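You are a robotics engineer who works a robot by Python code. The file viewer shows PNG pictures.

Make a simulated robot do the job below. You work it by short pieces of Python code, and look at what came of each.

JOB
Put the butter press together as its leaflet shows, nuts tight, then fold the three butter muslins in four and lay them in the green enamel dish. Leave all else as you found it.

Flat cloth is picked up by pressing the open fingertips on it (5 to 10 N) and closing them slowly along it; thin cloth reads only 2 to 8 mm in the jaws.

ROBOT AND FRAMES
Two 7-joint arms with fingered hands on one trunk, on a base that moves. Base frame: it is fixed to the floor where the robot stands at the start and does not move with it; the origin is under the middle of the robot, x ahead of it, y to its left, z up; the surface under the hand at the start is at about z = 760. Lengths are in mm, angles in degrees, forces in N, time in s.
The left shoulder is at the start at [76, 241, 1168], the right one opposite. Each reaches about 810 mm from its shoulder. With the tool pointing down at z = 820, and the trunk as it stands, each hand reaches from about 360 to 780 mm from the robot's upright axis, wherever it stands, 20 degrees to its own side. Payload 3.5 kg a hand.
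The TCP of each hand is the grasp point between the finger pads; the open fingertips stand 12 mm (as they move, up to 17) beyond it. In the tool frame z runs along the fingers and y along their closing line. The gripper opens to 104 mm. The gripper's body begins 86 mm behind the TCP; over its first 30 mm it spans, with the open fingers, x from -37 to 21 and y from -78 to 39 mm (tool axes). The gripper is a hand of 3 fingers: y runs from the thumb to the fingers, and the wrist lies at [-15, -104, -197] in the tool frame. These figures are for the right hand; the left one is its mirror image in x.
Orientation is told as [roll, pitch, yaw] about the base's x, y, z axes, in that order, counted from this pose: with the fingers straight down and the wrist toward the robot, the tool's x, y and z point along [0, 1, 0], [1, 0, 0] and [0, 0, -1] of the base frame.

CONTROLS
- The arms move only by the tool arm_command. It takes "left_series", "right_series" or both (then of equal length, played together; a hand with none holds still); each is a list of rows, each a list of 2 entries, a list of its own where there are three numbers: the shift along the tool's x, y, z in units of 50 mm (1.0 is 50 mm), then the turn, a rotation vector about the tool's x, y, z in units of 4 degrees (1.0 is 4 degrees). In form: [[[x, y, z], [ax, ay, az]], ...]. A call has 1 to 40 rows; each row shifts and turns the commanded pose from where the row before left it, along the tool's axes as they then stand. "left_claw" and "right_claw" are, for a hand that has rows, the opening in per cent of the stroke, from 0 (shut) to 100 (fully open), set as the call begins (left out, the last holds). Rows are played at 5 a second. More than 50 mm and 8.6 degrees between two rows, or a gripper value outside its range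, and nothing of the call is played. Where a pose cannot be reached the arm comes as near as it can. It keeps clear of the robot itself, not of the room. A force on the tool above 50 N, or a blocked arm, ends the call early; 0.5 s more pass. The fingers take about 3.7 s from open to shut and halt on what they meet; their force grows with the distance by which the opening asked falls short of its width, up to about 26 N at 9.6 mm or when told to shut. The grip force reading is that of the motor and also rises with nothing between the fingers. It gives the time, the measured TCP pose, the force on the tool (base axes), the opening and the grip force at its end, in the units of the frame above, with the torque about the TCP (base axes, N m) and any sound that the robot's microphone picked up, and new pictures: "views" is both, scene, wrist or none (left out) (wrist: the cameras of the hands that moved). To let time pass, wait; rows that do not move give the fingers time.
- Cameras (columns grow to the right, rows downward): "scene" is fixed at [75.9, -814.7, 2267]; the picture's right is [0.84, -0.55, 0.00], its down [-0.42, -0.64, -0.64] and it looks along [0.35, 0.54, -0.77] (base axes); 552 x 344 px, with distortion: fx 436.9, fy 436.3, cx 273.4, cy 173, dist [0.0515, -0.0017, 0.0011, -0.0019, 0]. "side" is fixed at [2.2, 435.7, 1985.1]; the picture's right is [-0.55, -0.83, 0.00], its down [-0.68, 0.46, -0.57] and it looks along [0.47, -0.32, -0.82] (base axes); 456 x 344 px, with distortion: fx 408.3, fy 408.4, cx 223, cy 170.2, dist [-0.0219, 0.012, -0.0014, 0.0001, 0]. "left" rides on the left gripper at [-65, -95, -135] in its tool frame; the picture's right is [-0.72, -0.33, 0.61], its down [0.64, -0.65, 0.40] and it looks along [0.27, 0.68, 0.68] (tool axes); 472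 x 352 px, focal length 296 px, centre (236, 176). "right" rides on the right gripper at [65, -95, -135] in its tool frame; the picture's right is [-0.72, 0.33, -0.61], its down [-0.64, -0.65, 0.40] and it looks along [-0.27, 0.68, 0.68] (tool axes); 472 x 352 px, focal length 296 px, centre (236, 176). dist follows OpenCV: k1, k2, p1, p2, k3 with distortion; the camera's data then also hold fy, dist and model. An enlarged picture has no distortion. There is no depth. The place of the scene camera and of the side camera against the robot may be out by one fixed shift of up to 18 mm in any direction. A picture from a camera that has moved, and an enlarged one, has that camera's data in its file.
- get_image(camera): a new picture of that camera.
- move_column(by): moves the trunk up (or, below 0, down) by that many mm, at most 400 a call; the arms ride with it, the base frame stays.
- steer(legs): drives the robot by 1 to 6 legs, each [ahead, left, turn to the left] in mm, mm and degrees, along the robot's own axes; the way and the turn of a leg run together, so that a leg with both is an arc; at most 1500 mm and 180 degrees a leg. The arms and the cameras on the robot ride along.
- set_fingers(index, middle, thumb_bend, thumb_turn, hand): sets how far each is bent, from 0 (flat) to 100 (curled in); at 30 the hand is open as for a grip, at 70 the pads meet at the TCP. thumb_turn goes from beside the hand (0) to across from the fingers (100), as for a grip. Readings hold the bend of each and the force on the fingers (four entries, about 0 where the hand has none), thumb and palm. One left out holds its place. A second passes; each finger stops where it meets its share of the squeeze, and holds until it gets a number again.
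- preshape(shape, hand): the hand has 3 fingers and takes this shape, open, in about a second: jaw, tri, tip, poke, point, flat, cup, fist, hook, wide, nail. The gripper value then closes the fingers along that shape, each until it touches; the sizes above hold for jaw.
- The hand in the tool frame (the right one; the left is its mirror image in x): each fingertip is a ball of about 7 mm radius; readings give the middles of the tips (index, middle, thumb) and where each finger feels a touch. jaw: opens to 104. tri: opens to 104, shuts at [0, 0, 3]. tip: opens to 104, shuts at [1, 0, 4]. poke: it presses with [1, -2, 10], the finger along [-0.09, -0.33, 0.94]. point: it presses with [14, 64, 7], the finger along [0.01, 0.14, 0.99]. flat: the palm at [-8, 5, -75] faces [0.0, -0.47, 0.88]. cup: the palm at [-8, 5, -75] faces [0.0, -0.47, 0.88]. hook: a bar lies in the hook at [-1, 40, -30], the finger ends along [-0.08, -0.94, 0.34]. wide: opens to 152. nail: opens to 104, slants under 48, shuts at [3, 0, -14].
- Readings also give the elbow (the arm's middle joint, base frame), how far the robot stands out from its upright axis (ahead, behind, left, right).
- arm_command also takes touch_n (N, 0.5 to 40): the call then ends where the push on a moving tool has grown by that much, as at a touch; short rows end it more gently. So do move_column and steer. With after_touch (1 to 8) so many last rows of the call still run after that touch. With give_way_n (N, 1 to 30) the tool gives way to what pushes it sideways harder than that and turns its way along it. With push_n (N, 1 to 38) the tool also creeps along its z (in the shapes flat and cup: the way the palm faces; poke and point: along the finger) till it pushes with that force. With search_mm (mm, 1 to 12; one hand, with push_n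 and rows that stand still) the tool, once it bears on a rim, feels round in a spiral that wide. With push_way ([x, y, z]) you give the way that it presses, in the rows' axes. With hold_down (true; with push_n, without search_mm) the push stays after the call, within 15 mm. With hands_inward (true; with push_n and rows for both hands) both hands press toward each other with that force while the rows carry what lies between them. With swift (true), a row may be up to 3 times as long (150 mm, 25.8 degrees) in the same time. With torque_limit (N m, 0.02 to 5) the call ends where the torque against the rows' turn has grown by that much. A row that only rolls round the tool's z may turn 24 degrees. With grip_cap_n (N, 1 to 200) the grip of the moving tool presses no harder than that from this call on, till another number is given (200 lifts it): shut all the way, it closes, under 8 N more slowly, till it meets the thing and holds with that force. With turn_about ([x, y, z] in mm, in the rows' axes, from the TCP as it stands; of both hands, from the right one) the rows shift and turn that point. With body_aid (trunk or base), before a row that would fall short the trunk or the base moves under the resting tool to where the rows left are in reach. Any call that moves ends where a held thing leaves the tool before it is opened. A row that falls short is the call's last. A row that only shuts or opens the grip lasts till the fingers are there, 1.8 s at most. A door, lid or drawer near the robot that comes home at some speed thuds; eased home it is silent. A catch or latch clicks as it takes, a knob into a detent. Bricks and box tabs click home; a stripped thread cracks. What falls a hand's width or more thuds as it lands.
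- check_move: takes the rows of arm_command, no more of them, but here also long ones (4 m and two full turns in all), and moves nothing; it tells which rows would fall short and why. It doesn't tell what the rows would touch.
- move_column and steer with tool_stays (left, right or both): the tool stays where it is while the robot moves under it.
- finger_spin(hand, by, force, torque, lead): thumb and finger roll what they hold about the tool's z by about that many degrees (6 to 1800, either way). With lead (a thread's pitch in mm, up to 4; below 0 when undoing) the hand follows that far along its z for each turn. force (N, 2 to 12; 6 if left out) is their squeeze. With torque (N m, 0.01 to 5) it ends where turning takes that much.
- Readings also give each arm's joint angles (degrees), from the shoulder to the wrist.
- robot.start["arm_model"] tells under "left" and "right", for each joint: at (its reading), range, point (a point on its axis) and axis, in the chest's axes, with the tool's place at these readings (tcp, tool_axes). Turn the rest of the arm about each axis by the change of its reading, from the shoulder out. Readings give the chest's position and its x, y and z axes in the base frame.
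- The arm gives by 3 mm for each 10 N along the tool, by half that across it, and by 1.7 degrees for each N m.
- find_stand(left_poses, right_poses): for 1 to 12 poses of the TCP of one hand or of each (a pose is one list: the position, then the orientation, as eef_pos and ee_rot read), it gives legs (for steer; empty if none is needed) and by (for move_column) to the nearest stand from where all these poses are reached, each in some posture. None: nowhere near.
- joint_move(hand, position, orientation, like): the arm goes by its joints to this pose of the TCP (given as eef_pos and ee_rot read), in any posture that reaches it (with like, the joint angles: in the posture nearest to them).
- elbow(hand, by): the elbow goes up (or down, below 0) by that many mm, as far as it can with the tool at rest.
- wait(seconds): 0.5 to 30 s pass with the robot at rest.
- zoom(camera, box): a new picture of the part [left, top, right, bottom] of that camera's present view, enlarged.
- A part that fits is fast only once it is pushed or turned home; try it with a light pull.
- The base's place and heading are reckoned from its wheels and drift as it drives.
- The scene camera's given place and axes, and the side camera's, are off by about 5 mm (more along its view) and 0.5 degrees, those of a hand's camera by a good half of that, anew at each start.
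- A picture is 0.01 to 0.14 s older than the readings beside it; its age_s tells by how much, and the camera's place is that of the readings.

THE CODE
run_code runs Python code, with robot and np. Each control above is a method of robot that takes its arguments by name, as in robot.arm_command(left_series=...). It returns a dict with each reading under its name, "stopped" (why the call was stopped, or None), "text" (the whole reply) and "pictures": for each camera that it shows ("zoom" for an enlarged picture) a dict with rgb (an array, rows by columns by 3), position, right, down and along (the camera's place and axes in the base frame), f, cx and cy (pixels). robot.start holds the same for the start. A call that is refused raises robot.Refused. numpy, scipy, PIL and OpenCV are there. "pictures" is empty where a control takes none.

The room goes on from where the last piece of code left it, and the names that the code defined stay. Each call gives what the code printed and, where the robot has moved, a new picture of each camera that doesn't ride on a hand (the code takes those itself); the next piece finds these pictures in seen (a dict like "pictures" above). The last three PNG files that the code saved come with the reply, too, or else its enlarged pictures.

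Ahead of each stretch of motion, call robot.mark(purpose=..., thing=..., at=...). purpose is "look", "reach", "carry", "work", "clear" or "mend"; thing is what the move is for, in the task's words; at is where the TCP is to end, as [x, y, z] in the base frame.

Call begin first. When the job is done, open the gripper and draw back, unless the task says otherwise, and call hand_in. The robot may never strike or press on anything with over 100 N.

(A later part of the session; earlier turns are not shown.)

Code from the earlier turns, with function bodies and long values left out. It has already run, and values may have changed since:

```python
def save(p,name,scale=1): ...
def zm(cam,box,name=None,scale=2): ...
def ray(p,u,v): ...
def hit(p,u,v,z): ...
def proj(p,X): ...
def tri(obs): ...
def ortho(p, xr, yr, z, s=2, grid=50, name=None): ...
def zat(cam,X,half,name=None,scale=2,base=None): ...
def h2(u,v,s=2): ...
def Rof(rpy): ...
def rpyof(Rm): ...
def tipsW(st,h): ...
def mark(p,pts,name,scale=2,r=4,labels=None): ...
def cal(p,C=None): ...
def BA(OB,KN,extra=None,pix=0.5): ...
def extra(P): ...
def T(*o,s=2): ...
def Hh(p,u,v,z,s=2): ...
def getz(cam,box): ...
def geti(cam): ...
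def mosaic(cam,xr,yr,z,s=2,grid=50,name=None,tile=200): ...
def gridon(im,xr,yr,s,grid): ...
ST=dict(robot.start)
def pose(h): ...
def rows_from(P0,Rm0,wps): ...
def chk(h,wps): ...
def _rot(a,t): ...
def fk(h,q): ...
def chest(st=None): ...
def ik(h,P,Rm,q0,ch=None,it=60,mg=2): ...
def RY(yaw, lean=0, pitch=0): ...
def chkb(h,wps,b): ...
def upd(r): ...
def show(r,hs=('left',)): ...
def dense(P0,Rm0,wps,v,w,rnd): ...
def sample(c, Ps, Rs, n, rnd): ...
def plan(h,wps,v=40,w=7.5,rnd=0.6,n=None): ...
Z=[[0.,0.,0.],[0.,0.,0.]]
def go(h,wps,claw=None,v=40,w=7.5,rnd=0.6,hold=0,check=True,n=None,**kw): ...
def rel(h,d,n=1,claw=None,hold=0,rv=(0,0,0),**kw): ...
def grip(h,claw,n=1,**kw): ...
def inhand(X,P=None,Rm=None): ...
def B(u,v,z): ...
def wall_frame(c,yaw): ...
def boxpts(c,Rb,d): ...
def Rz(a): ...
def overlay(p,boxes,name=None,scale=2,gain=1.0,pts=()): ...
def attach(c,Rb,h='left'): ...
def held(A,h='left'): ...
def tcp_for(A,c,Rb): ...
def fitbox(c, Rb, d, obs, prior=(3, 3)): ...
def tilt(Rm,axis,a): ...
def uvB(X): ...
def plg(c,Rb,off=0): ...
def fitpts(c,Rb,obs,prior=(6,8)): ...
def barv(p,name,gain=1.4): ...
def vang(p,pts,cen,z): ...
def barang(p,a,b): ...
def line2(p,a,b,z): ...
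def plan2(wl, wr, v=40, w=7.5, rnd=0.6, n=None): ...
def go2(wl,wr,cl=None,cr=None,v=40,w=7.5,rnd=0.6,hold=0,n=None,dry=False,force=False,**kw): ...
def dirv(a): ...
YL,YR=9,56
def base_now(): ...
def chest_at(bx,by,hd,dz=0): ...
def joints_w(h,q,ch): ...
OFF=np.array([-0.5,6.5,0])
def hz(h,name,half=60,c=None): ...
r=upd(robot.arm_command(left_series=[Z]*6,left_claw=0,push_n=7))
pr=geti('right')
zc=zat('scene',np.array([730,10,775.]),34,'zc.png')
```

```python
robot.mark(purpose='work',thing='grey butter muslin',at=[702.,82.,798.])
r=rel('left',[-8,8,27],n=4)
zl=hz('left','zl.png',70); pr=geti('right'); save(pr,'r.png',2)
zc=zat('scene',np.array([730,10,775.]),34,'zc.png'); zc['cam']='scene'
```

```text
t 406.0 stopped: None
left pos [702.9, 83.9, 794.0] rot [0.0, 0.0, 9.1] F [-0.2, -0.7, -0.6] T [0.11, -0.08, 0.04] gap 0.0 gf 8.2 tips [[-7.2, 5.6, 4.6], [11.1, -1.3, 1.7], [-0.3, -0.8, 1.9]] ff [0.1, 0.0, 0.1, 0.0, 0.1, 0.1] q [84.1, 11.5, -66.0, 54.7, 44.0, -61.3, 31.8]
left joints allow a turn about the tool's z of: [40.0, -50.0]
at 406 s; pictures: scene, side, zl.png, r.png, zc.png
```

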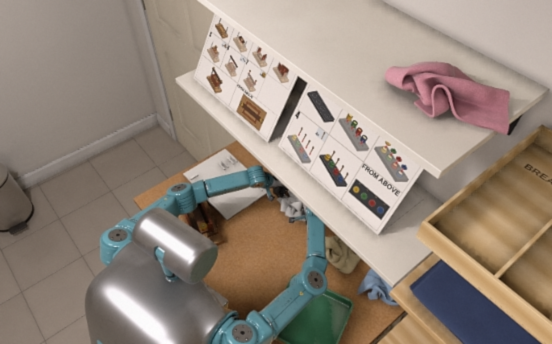

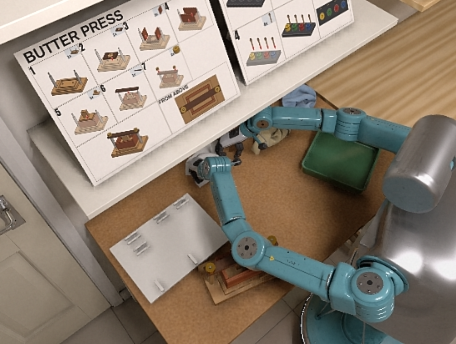

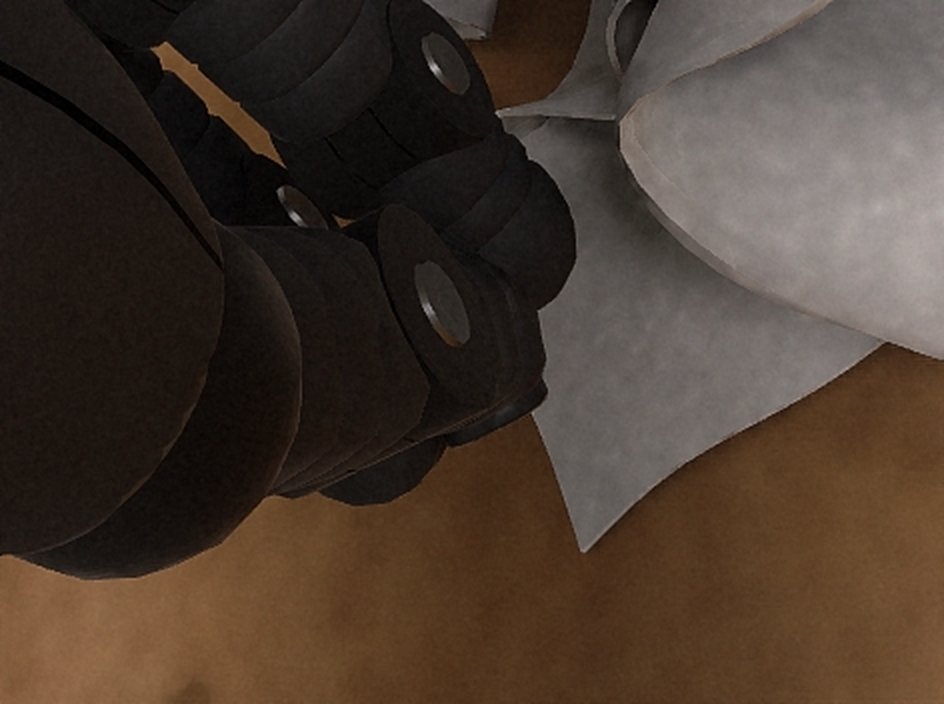

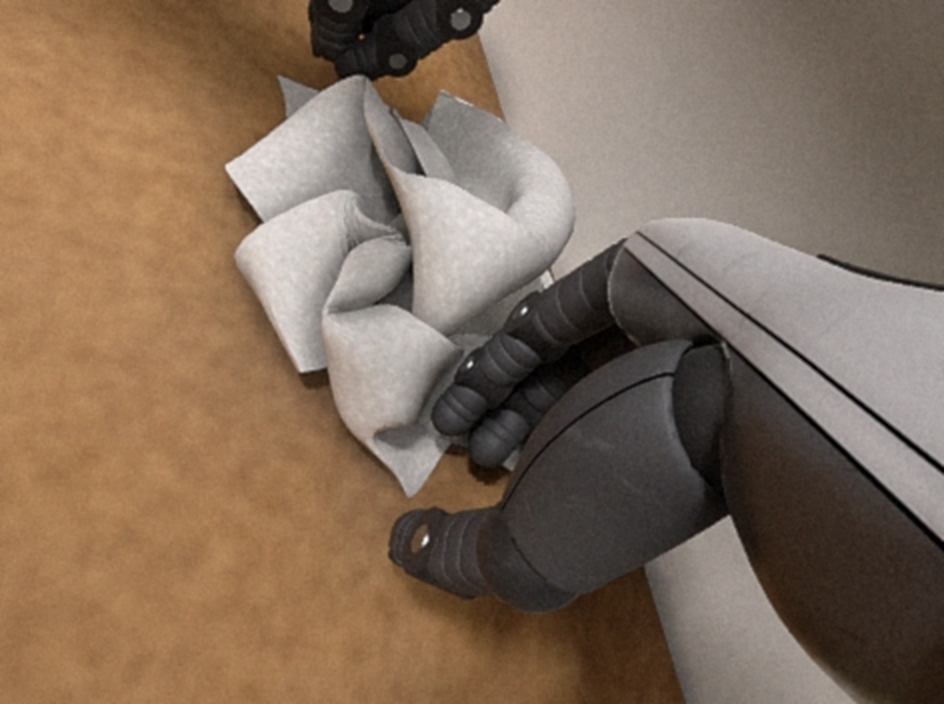

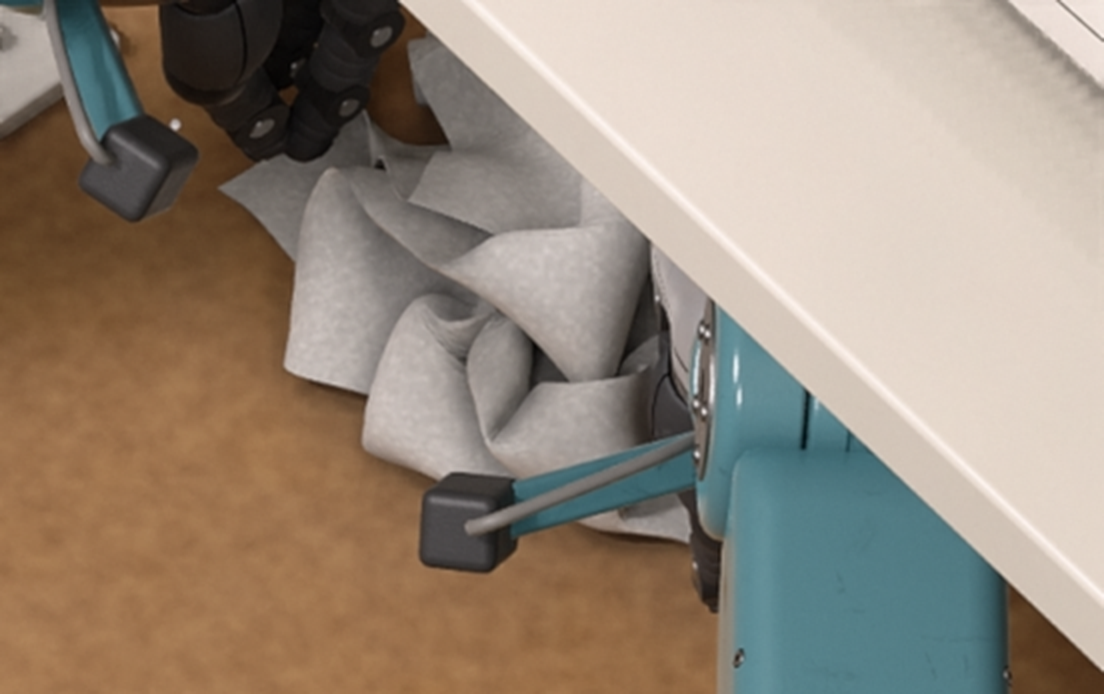

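```python
pl=geti('left'); save(pl,'l.png',2)
for uv in [(584,552),(535,415),(700,455),(885,342),(500,112),(615,120)]: print(uv,Hh(zl,*uv,761).round(1))
for uv in [(220,187),(365,112),(385,140),(445,147),(295,258),(410,42)]: print('scene',uv,(Hh(zc,*uv,761)+OFF).round(1))
print(T((zl,584,552),(pr,278,76)))
m=mosaic('side',(640,860),(-120,160),761,4,20,'m.png',tile=140)
m=mosaic('scene',(640,860),(-120,160),761,4,20,'m2.png',tile=140)
```

```text
(584, 552) [694.4  93.5 761. ]
(535, 415) [709.7  94.5 761. ]
(700, 455) [697.7  78.7 761. ]
(885, 342) [699.1  57.7 761. ]
(500, 112) [744.5  88.3 761. ]
(615, 120) [735.5  75.5 761. ]
scene (220, 187) [696.3  92.9 761. ]
scene (365, 112) [741.4  92.1 761. ]
scene (385, 140) [740.6  81.8 761. ]
scene (445, 147) [752.4  71.3 761. ]
scene (295, 258) [700.   63.5 761. ]
scene (410, 42) [764.3 104.5 761. ]
(array([695.5,  94. , 760.3]), array([0.7, 0.7]))
at 406 s; pictures: l.png, m.png, m2.png
```

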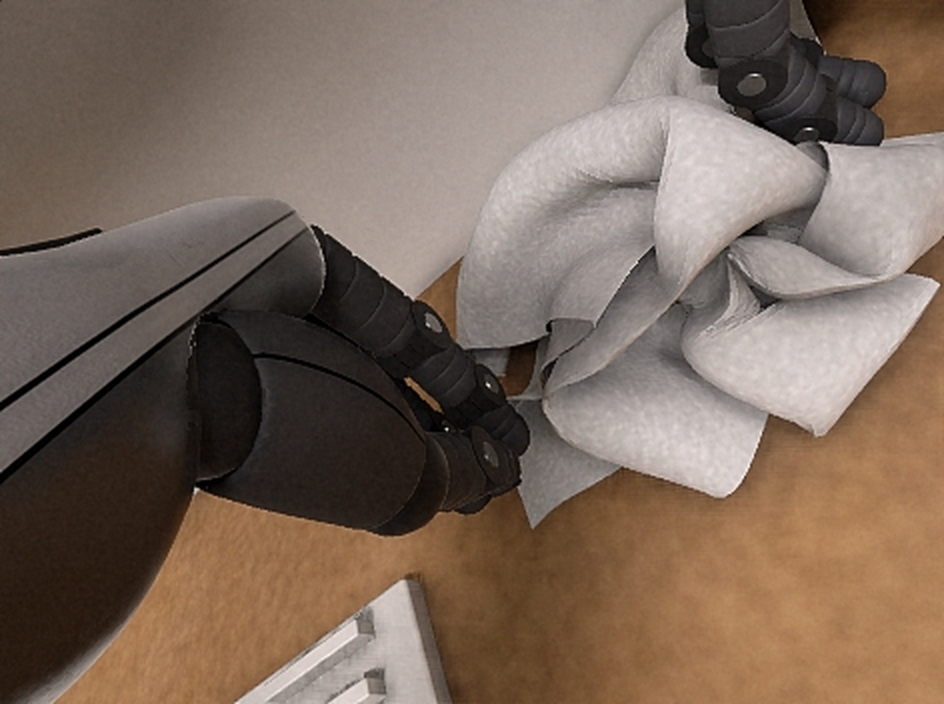

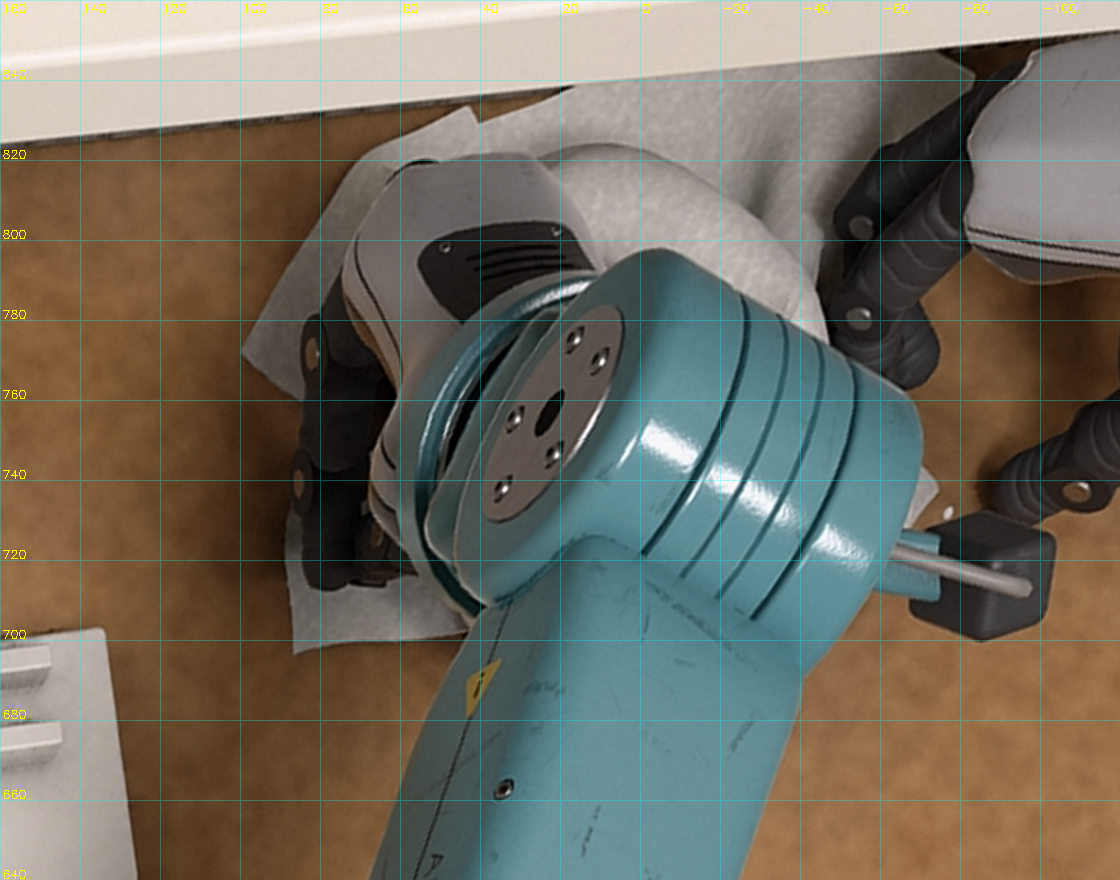

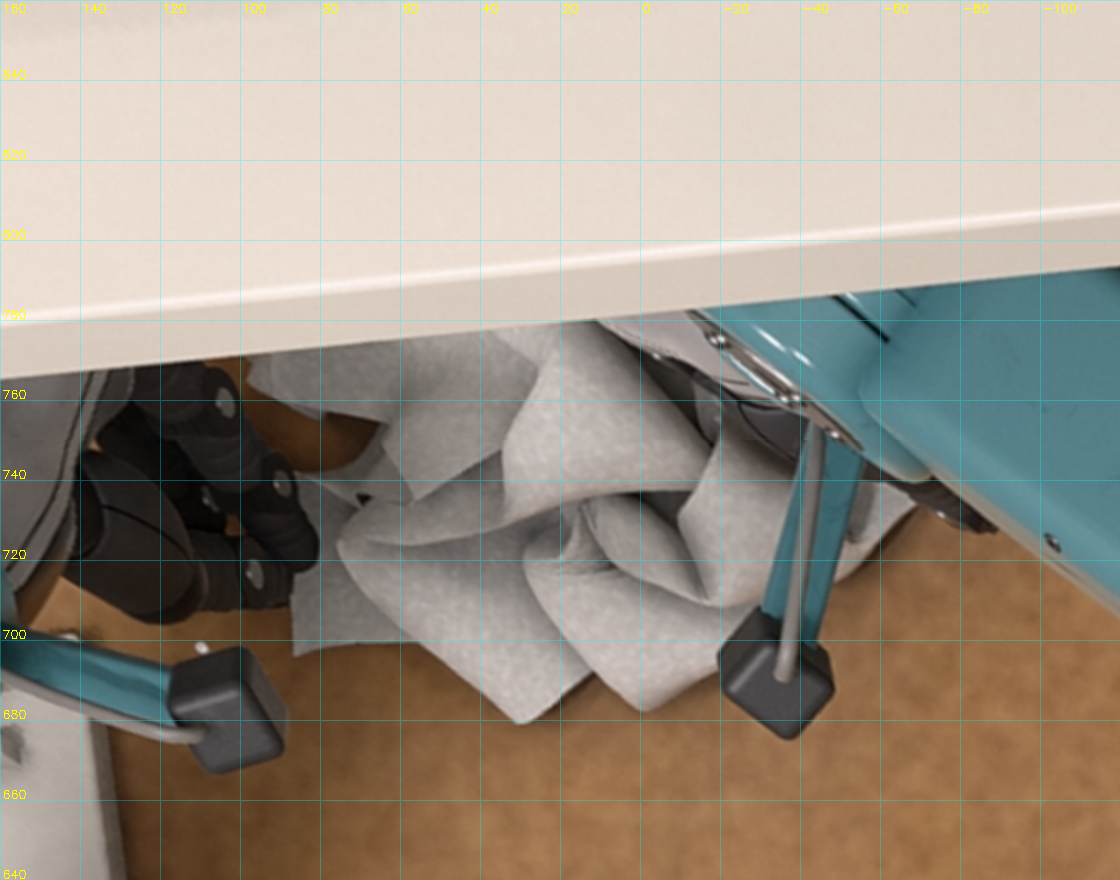

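```python
P,Rm=pose('left'); pc=cal(pl)
def tool_hit(u,v,x0):
    a=hit(pc,*h2(u,v,2),700.); o=np.array(pc['position']); o_t=Rm.T@(o-P); d=Rm.T@(a-o)
    t=(x0-o_t[0])/d[0]; return (o_t+t*d).round(1)
for nm,pts in dict(open=[(405,283),(443,310),(562,625)],mid=[(415,295),(470,352),(522,530)],shut=[(432,322),(487,383),(490,457)]).items():
    print(nm,'PIP',tool_hit(*pts[0],-16),'DIP',tool_hit(*pts[1],-15),'thumb IP',tool_hit(*pts[2],-10))
z1=hz('right','z1.png',50,c=[715,84,810])
print({k:ST[k] for k in ST if 'left' in k})
```

```text
open PIP [-16.   42.4 -36.7] DIP [-15.   45.1 -17.3] thumb IP [-10.  -55.1 -20.1]
mid PIP [-16.   38.9 -33.8] DIP [-15.   27.9 -12.5] thumb IP [-10.  -32.9 -19.2]
shut PIP [-16.   28.5 -30.7] DIP [-15.   15.  -11.2] thumb IP [-10.  -11.5 -19. ]
{'left_eef_pos': [702.9, 83.9, 794.0], 'left_ee_rot': [0.0, 0.0, 9.1], 'left_ft_force': [-0.2, -0.7, -0.6], 'left_ft_torque': [0.11, -0.08, 0.04], 'left_finger_gap': 0.0, 'left_finger_force': 8.2, 'left_shape': 'jaw', 'left_bend': [70.0, 72.0, 70.0, 100.0], 'left_finger forces': [0.1, 0.0, 0.1, 0.0, 0.1, 0.1], 'left_fingertips': [[-7.2, 5.6, 4.6], [11.1, -1.3, 1.7], [-0.3, -0.8, 1.9]], 'left_joint angles': [84.1, 11.5, -66.0, 54.7, 44.0, -61.3, 31.8], 'left_elbow': [325.0, 146.0, 986.1], 'trunk travel left (down, up)': [-178.0, 576.0], "left joints allow a turn about the tool's z of": [40.0, -50.0], 'left_mean force': [0.63, -0.21, 6.73], 'left_touch': [None, None, [-3.7, -25.5, 11.3]], 'stopped in row 6 (left hand)': "the force on the tool changed by as much as was asked; the commanded pose now lies on the row's line, as far along as the tool got", 'stopped in row 9 (left hand)': "the force on the tool changed by as much as was asked; the commanded pose now lies on the row's line, as far along as the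 tool got", 'stopped in row 7 (left hand)': "the force on the tool changed by as much as was asked; the commanded pose now lies on the row's line, as far along as the tool got", 'stopped in row 5 (left hand)': "the force on the tool changed by as much as was asked; the commanded pose now lies on the row's line, as far along as the tool got", 'stopped in row 10 (left hand)': "the force on the tool changed by as much as was asked; the commanded pose now lies on the row's line, as far along as the tool got", 'stopped in row 14 (left hand)': "the force on the tool changed by as much as was asked; the commanded pose now lies on the row's line, as far along as the tool got", 'stopped in row 13 (left hand)': "the force on the tool changed by as much as was asked; the commanded pose now lies on the row's line, as far along as the tool got", 'stopped in row 12 (left hand)': 'the held thing left the tool; the commanded pose is now the measured one'}
at 406 s; pictures: z1.png
```

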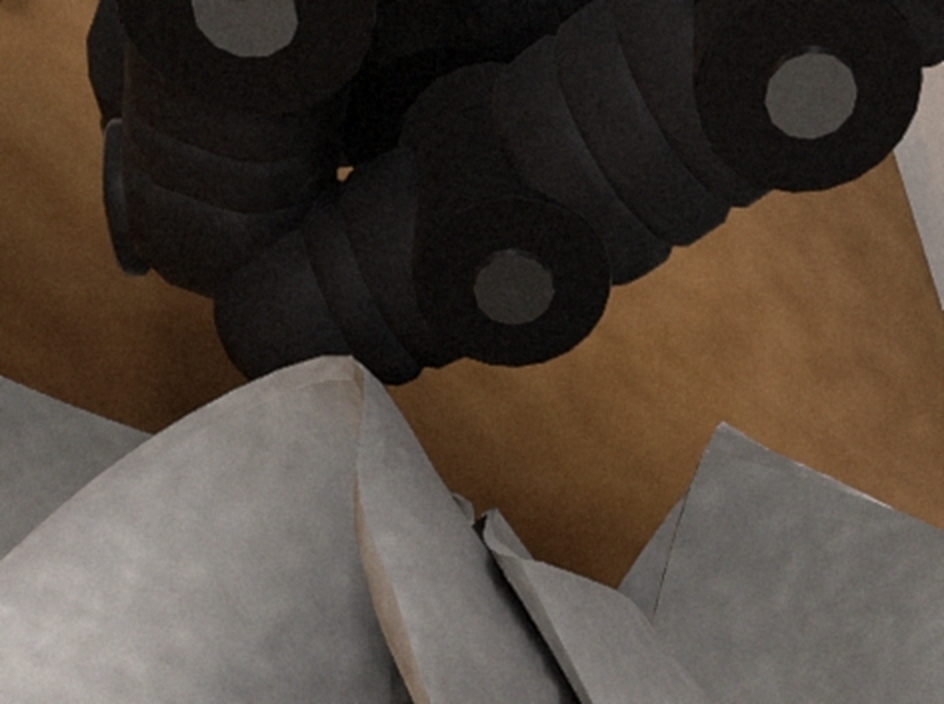

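```python
print('flap corner',T((z1,725,424),(pl,465,348)))
zcs=dict(zc); 
def TS(*o):
    # scene/side rays shifted into the told frame
    L=[]
    for p,u,v in o:
        q=cal(p)
        if p['cam'] in('scene','side'): q['position']=np.array(q['position'])+OFF
        L.append((q,)+h2(u,v,2))
    X,e=tri(L); return X.round(1),np.round(e,1)
print('flap corner',TS((z1,725,424),(zc,410,42)))
print('flap kink',TS((z1,620,590),(zc,428,150)),TS((pl,550,320),(zc,428,150)))
print('wall top',TS((z1,490,530),(zc,385,165)),TS((zl,620,80),(zc,385,165)))
print('cusp',TS((zl,500,112),(zc,365,112)))
print('apex',TS((z1,358,357),(zc,333,168)),TS((zl,622,130),(zc,333,168)))
z2=hz('left','z2.png',42,c=[742,75,775])
zc2=zat('scene',np.array([738,78,770.]),16,'zc2.png'); zc2['cam']='scene'
```

```text
flap corner (array([745.8,  80.7, 796.6]), array([0.7, 0.7]))
flap corner (array([748.7,  84.1, 794.8]), array([0.3, 0.3]))
flap kink (array([730. ,  49.6, 801.2]), array([0.5, 0.5])) (array([729.5,  48.2, 802.5]), array([0.5, 0.5]))
wall top (array([720.1,  52.9, 798.7]), array([0.3, 0.3])) (array([731.4,  68.8, 772.2]), array([0.2, 0.2]))
cusp (array([734.7,  82.5, 775. ]), array([1.1, 1.1]))
apex (array([706.4,  56.2, 804.2]), array([0.6, 0.6])) (array([708.3,  59.7, 798.4]), array([0., 0.]))
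at 406 s; pictures: z2.png, zc2.png
```

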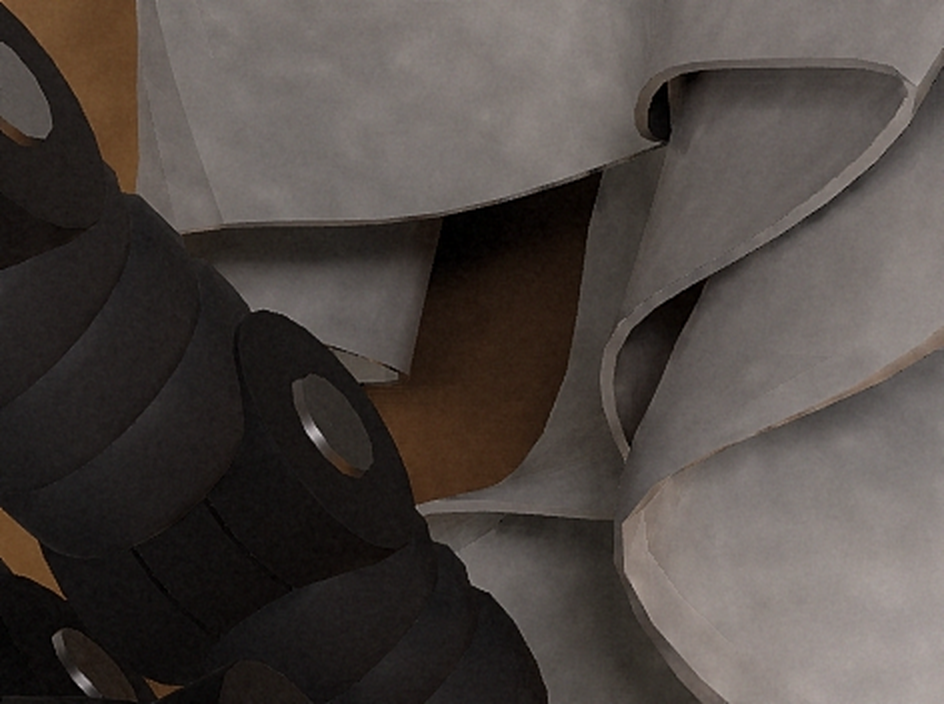

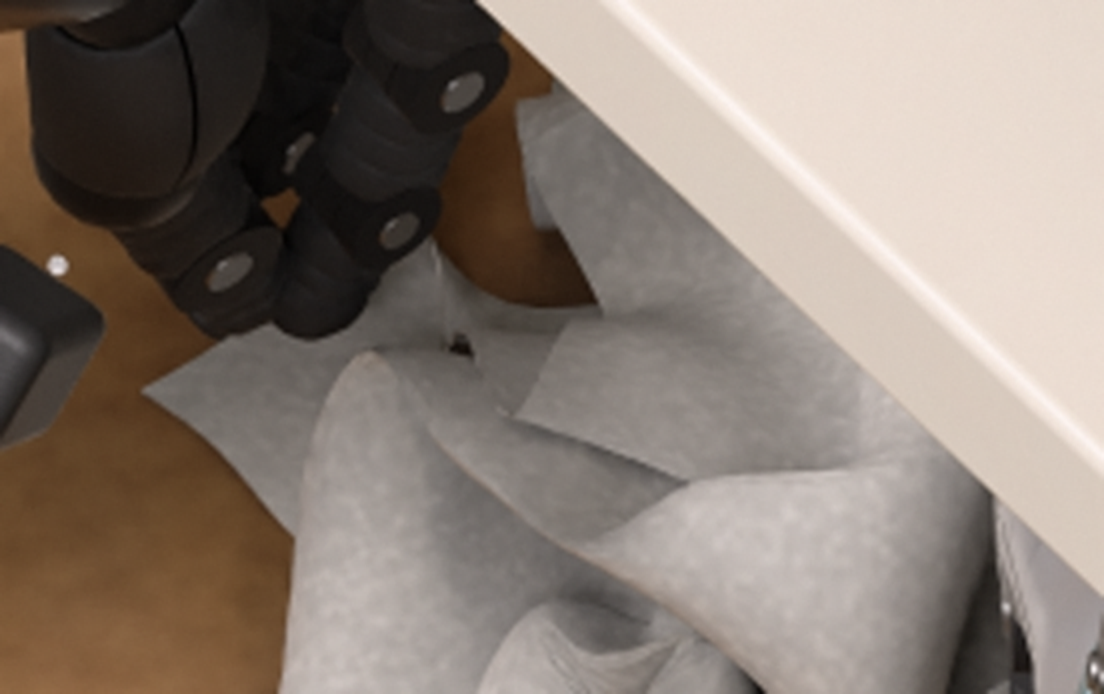

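```python
robot.mark(purpose='mend',thing='grey butter muslin',at=[706.,85.,772.])
wl=[(np.array([704,85,790.]),RY(YL)),(np.array([706.5,85,777.]),RY(YL))]
wr=[(np.array([744,-80,794.]),RY(YR)),(np.array([741,-64,777.]),RY(YR))]
r=go2(wl,wr,cl=0,cr=0,v=6,rnd=0.5)
zl=hz('left','zl.png',70); zr=hz('right','zr.png',70)
```

```text
t 409.2 stopped: None
left pos [706.4, 84.7, 777.1] rot [0.0, 0.0, 9.1] F [-0.5, -0.5, 0.4] T [0.09, -0.02, 0.02] gap 0.0 gf 2.3 tips [[-6.7, 6.6, 4.0], [11.2, 3.1, 3.0], [0.3, -3.0, 0.4]] ff [0.0, 0.0, 0.0, 0.1, 0.0, 0.1] q [83.0, 10.0, -66.1, 51.1, 43.5, -58.6, 30.6]
right pos [740.6, -63.6, 776.6] rot [-0.1, -0.1, 56.4] F [-0.8, 0.8, 0.4] T [-0.13, -0.13, -0.06] gap 0.0 gf 2.8 tips [[7.0, 4.4, 3.1], [-11.4, 2.9, 3.3], [-0.8, -4.8, 2.5]] ff [0.0, 0.0, 0.0, 0.0, 0.1, 0.1] q [83.7, 10.3, -65.9, 48.2, 64.2, -53.7, -4.3]
left joints allow a turn about the tool's z of: [30.0, -50.0] | right joints allow a turn about the tool's z of: [70.0, -20.0]
elbows [327.0, 139.0, 981.0] [507.0, -366.0, 984.0]
at 409 s; pictures: scene, side, zl.png, zr.png
```

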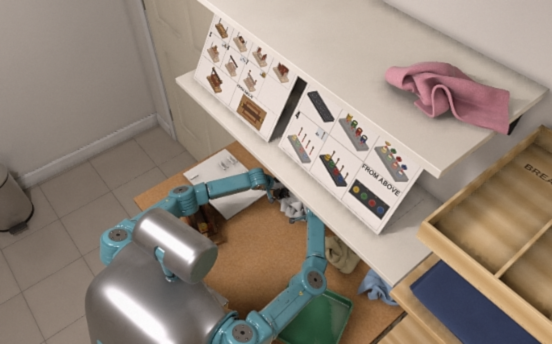

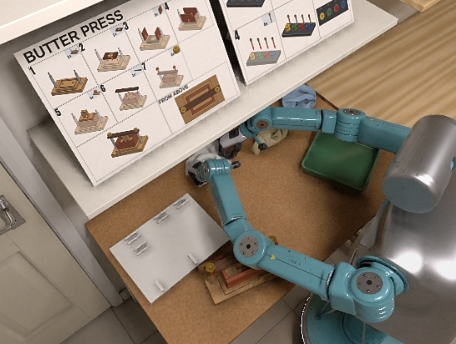

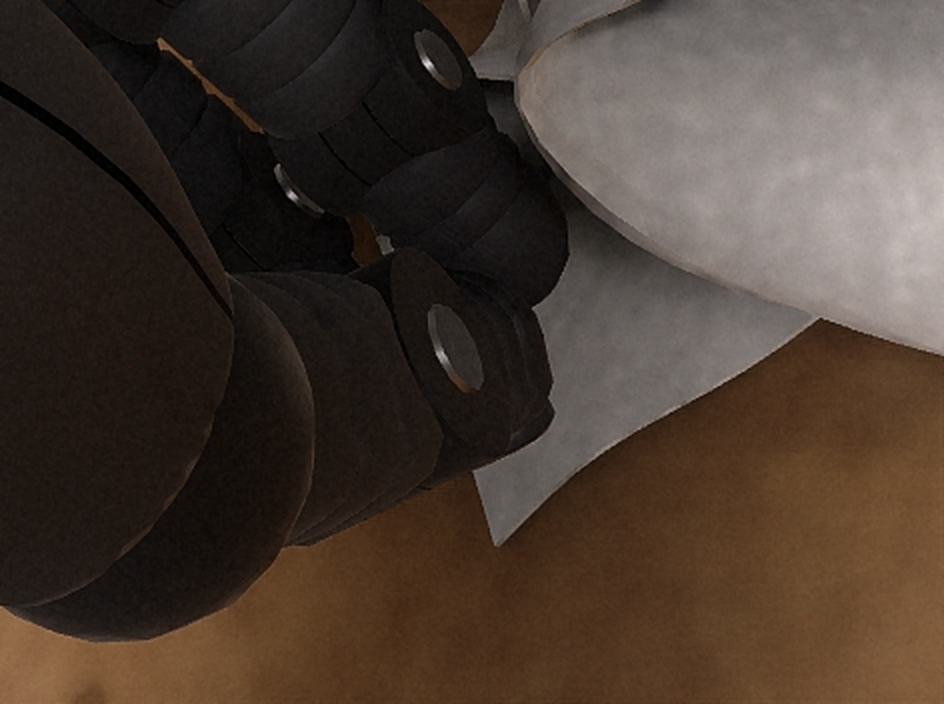

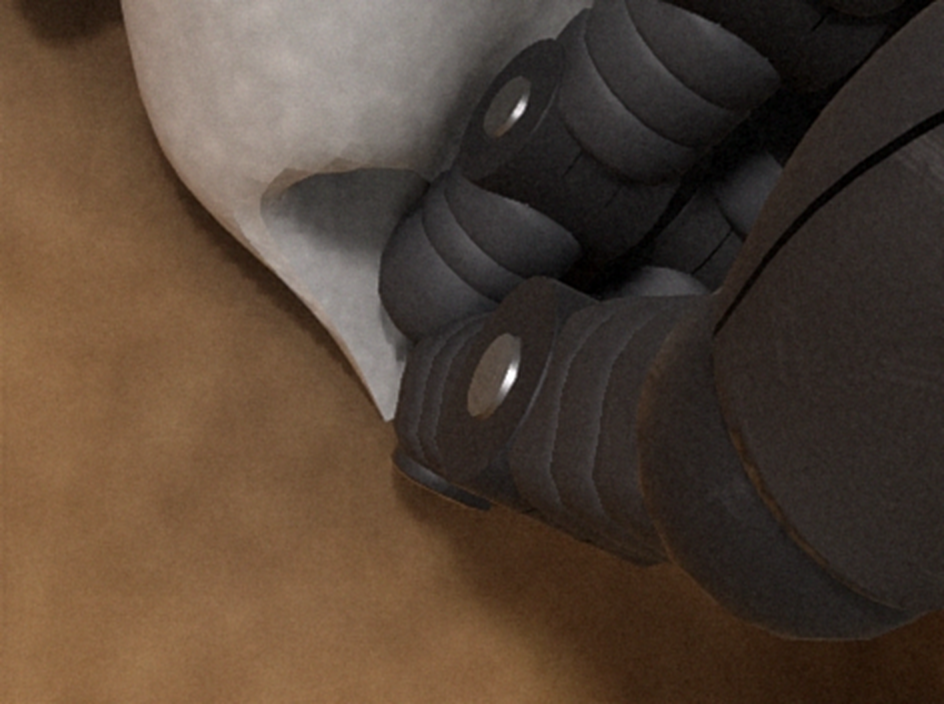

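```python
def rows2(d):
    # d: {hand:[(pos,R),...]} -> series from the measured poses
    return {h+'_series':rows_from(*pose(h),w_) for h,w_ in d.items()}
robot.mark(purpose='work',thing='grey butter muslin',at=[668.,90.,772.])
Pl,Rl=pose('left'); Pr,Rr=pose('right'); Rr2=RY(YR,lean=5,pitch=-5)
a=rows2({'left':[(Pl+[0,0,-1.5],Rl),(Pl+[0,0,-3],Rl)],'right':[(Pr+[0,0,-1.5],RY(YR,2.5,-2.5)),(Pr+[0,0,-3],Rr2)]})
for k in a: a[k]+= [Z]*2
r=upd(robot.arm_command(**a,push_n=5)); show(r,('left','right'))
Pl,Rl=pose('left'); Pr,Rr=pose('right')
ts=[0.08,0.24,0.45,0.68,0.88,1]
a=rows2({'left':[(Pl+np.array([-40,5,0])*t,Rl) for t in ts],'right':[(Pr+np.array([-30,-27,0])*t,Rr) for t in ts]})
r=upd(robot.arm_command(**a,push_n=5)); show(r,('left','right'))
pl=geti('left'); pr=geti('right'); save(pl,'l.png',2); save(pr,'r.png',2)
```

```text
t 410.5 stopped: None
left pos [707.2, 84.5, 771.1] rot [0.0, -0.4, 9.0] F [0.5, 0.8, 6.4] T [0.05, -0.11, 0.03] gap 0.0 gf 26.4 tips [[-8.6, 5.8, 3.2], [9.4, -2.7, 3.1], [0.0, 2.8, 0.8]] ff [0.0, 0.0, 0.1, 0.0, 0.0, 0.1] q [82.5, 9.6, -66.0, 50.0, 43.1, -57.3, 30.3]
right pos [740.8, -62.5, 772.6] rot [-5.0, 4.7, 55.4] F [1.5, 1.3, 4.9] T [0.0, -0.01, -0.02] gap 0.0 gf 26.0 tips [[6.3, 1.1, 4.1], [-13.6, 1.6, 3.1], [-3.0, -0.6, 0.9]] ff [0.0, 0.1, 0.0, 0.0, 0.0, 0.0] q [86.1, 5.7, -68.9, 42.6, 60.5, -56.7, -2.9]
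left_mean force: [1.17, 0.02, 4.84] | right_mean force: [0.71, 1.35, 4.65] | left joints allow a turn about the tool's z of: [30.0, -50.0] | right joints allow a turn about the tool's z of: [60.0, -10.0]
t 412.5 stopped: None
left pos [668.3, 89.2, 771.2] rot [-0.2, -0.5, 9.1] F [3.6, -0.5, 5.2] T [0.04, -0.08, 0.02] gap 0.0 gf 25.9 tips [[-8.6, 5.8, 3.2], [11.1, -1.9, 5.0], [-0.6, 6.2, 0.0]] ff [0.0, 0.0, 0.0, 0.1, 0.1, 0.0] q [78.3, 19.0, -65.8, 68.6, 40.1, -62.9, 37.4]
right pos [711.3, -89.7, 772.6] rot [-5.1, 4.7, 55.4] F [1.5, 2.3, 4.1] T [-0.01, -0.1, -0.04] gap 0.0 gf 25.8 tips [[5.9, 1.2, 3.0], [-13.6, 1.6, 3.1], [-2.3, 1.0, 1.0]] ff [0.1, 0.0, 0.0, 0.0, 0.0, 0.0] q [82.4, 16.4, -69.8, 64.3, 55.9, -61.2, 8.1]
left joints allow a turn about the tool's z of: [60.0, -70.0] | right joints allow a turn about the tool's z of: [90.0, -40.0]
at 414 s; pictures: scene, side, l.png, r.png
```

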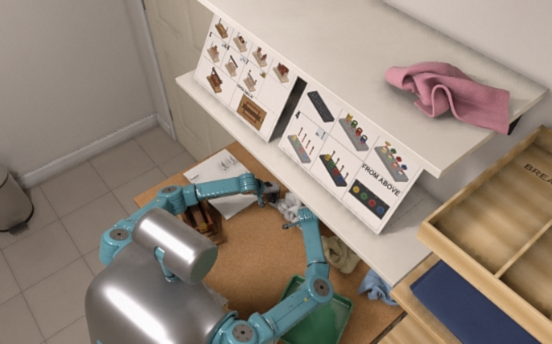

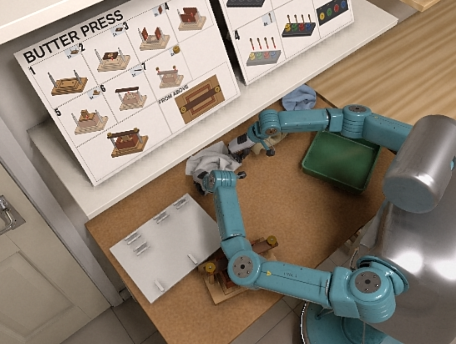

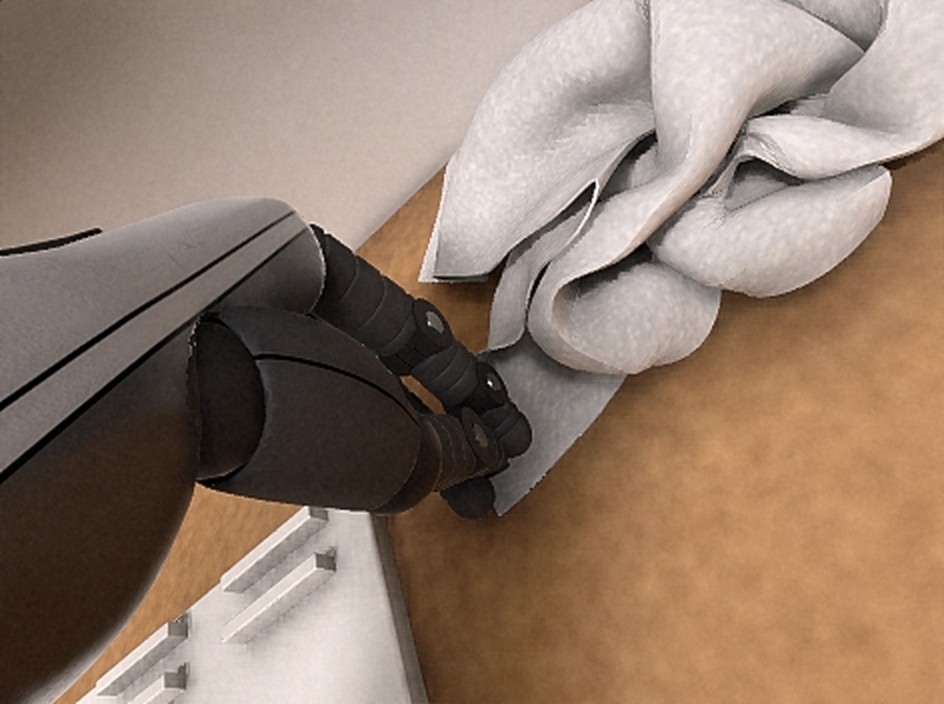

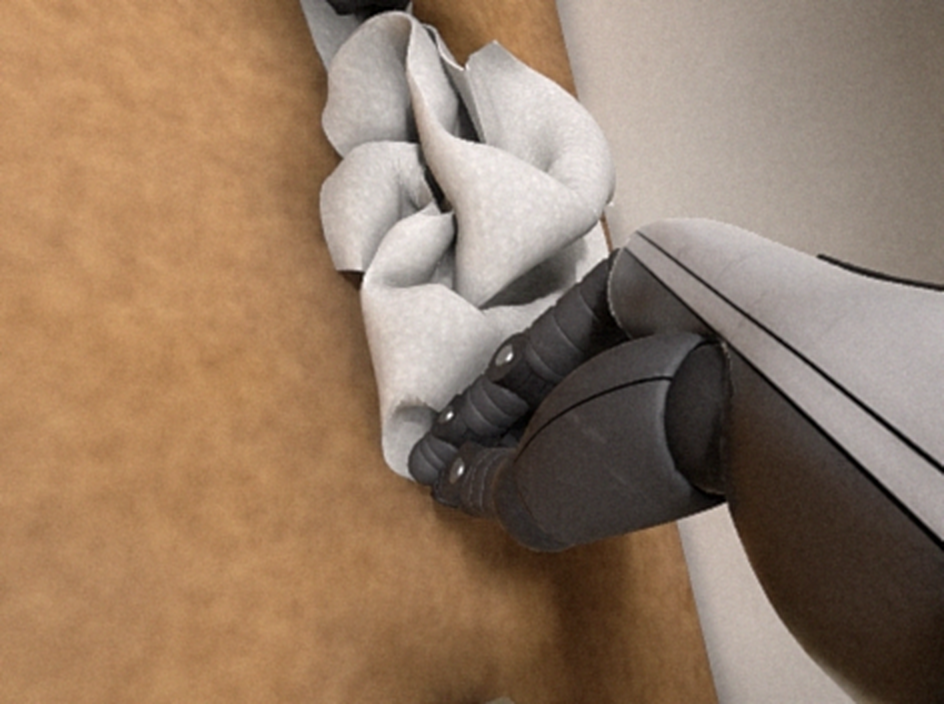

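```python
def drag2(wl,wr,v=14,push=5,w=4,rnd=0.6,**kw):
    a,S=plan2(wl,wr,v,w,rnd)
    r=upd(robot.arm_command(**a,push_n=push,**kw)); show(r,tuple(S)); print('elbows',r['left_elbow'],r['right_elbow']); return r
Pl,Rl=pose('left'); Pr,Rr=pose('right')
robot.mark(purpose='work',thing='grey butter muslin',at=[620.,95.,772.])
wl=[(np.array([620,95,Pl[2]]),Rl)]; wr=[(np.array([620,-160,Pr[2]]),Rr)]
print(go2(wl,wr,dry=True,v=14) is not None)
r=drag2(wl,wr,v=16)
pl=geti('left'); pr=geti('right'); save(pl,'l.png',2); save(pr,'r.png',2)
zc=zat('scene',np.array([680,-30,775.]),55,'zc.png'); zc['cam']='scene'
```

```text
ok 11 rows
True
t 416.7 stopped: None
left pos [620.6, 95.4, 771.2] rot [-0.2, -0.5, 9.1] F [2.9, -0.7, 4.4] T [0.01, -0.16, -0.01] gap 0.0 gf 25.5 tips [[-8.6, 5.8, 3.2], [11.1, -1.9, 5.0], [-0.6, 6.2, 0.0]] ff [0.0, 0.0, 0.1, 0.0, 0.0, 0.1] q [74.0, 27.8, -65.0, 85.0, 38.2, -67.6, 42.8]
right pos [621.0, -159.9, 772.4] rot [-5.0, 4.6, 55.3] F [2.1, 2.7, 4.2] T [-0.14, -0.01, -0.04] gap 0.0 gf 25.8 tips [[5.9, 1.2, 3.0], [-13.6, 1.6, 3.1], [-2.3, 1.0, 1.0]] ff [0.0, 0.0, 0.0, 0.0, 0.0, 0.0] q [74.0, 35.1, -69.2, 101.9, 48.5, -69.4, 25.4]
left joints allow a turn about the tool's z of: [80.0, -90.0] | right joints allow a turn about the tool's z of: [160.0, -110.0]
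elbows [260.0, 212.0, 949.0] [497.0, -501.0, 956.0]
at 419 s; pictures: scene, side, l.png, r.png, zc.png
```

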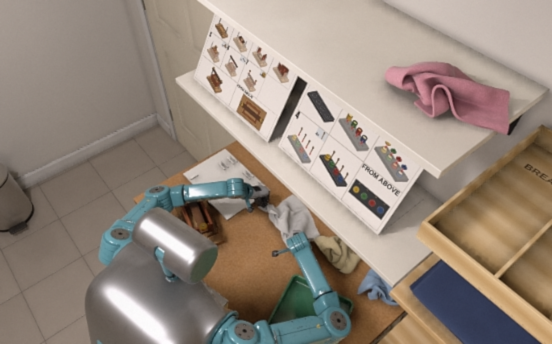

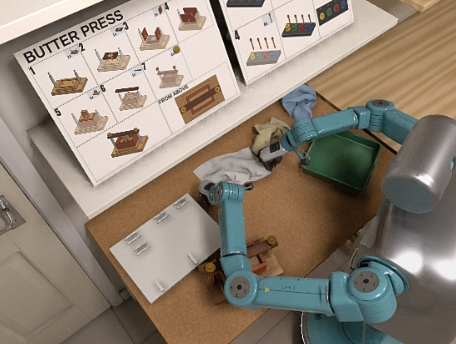

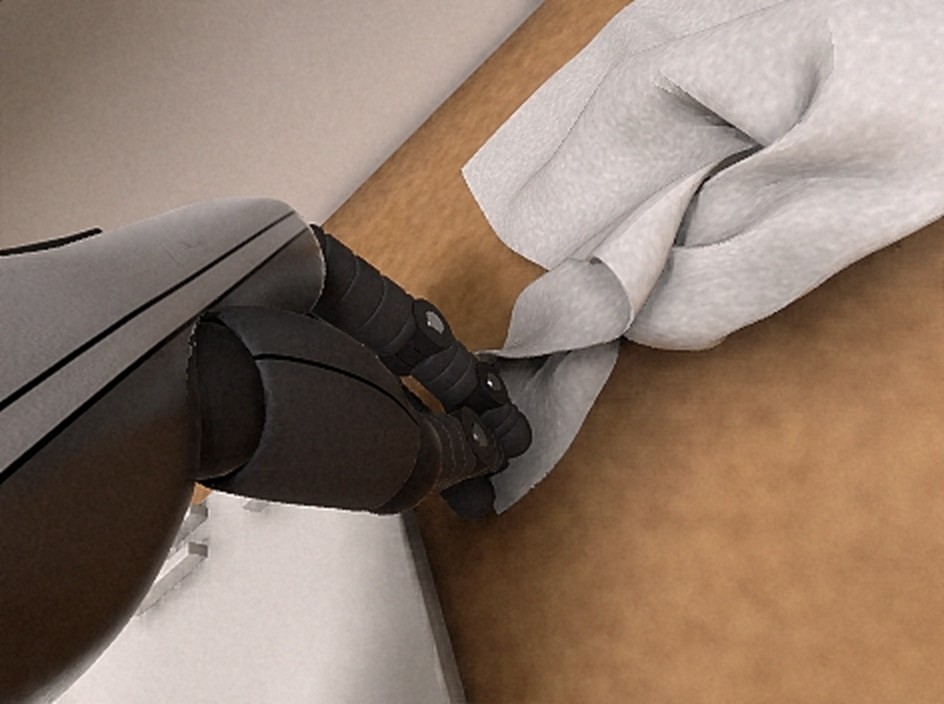

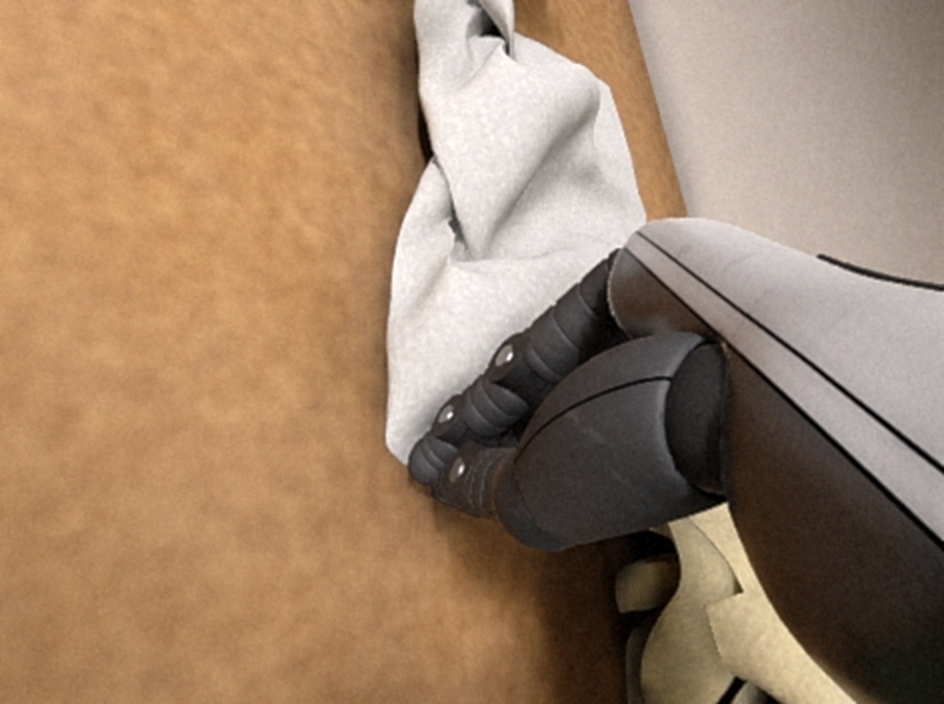

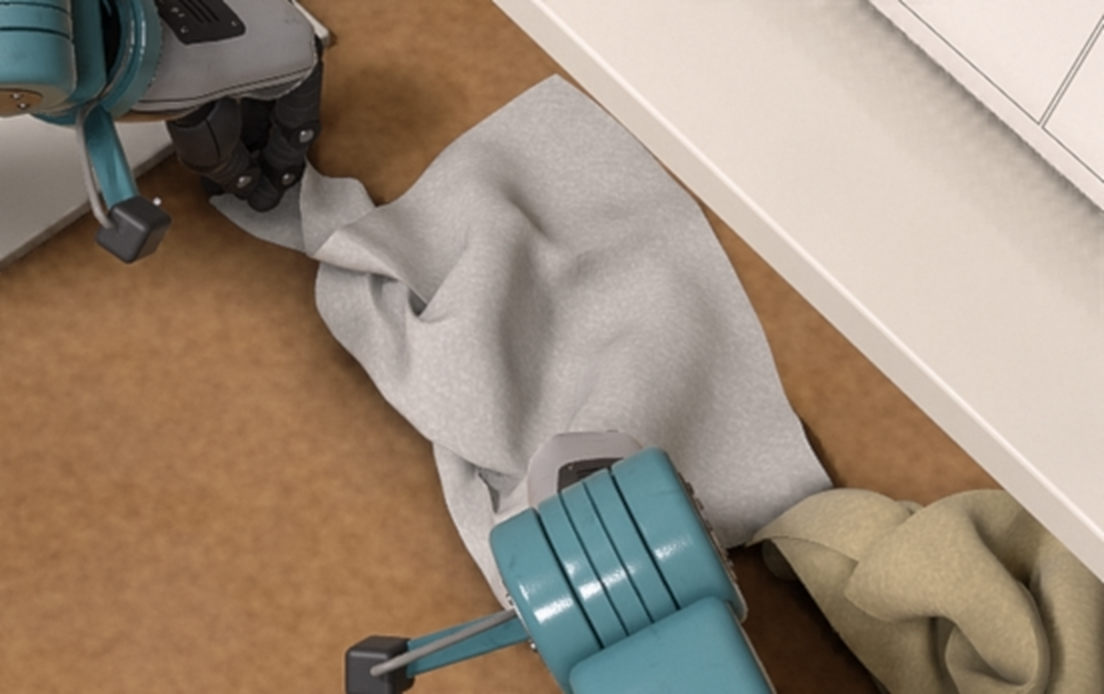

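```python
m=mosaic('side',(560,840),(-240,140),761,2.6,20,'m.png',tile=150)
m=mosaic('scene',(560,840),(-240,140),761,2.6,20,'m2.png',tile=150)
zr=hz('right','zr.png',110,c=[640,-100,770])
print(joints_w('left',ST['left_joint angles'],chest()).round(0))
```

```text
[[  89.  -45. 1079.]
 [  66.   18. 1079.]
 [ 117.   81. 1039.]
 [ 260.  211.  949.]
 [ 351.  188.  946.]
 [ 513.   94.  967.]
 [ 546.   99.  924.]]
at 428 s; pictures: m.png, m2.png, zr.png
```

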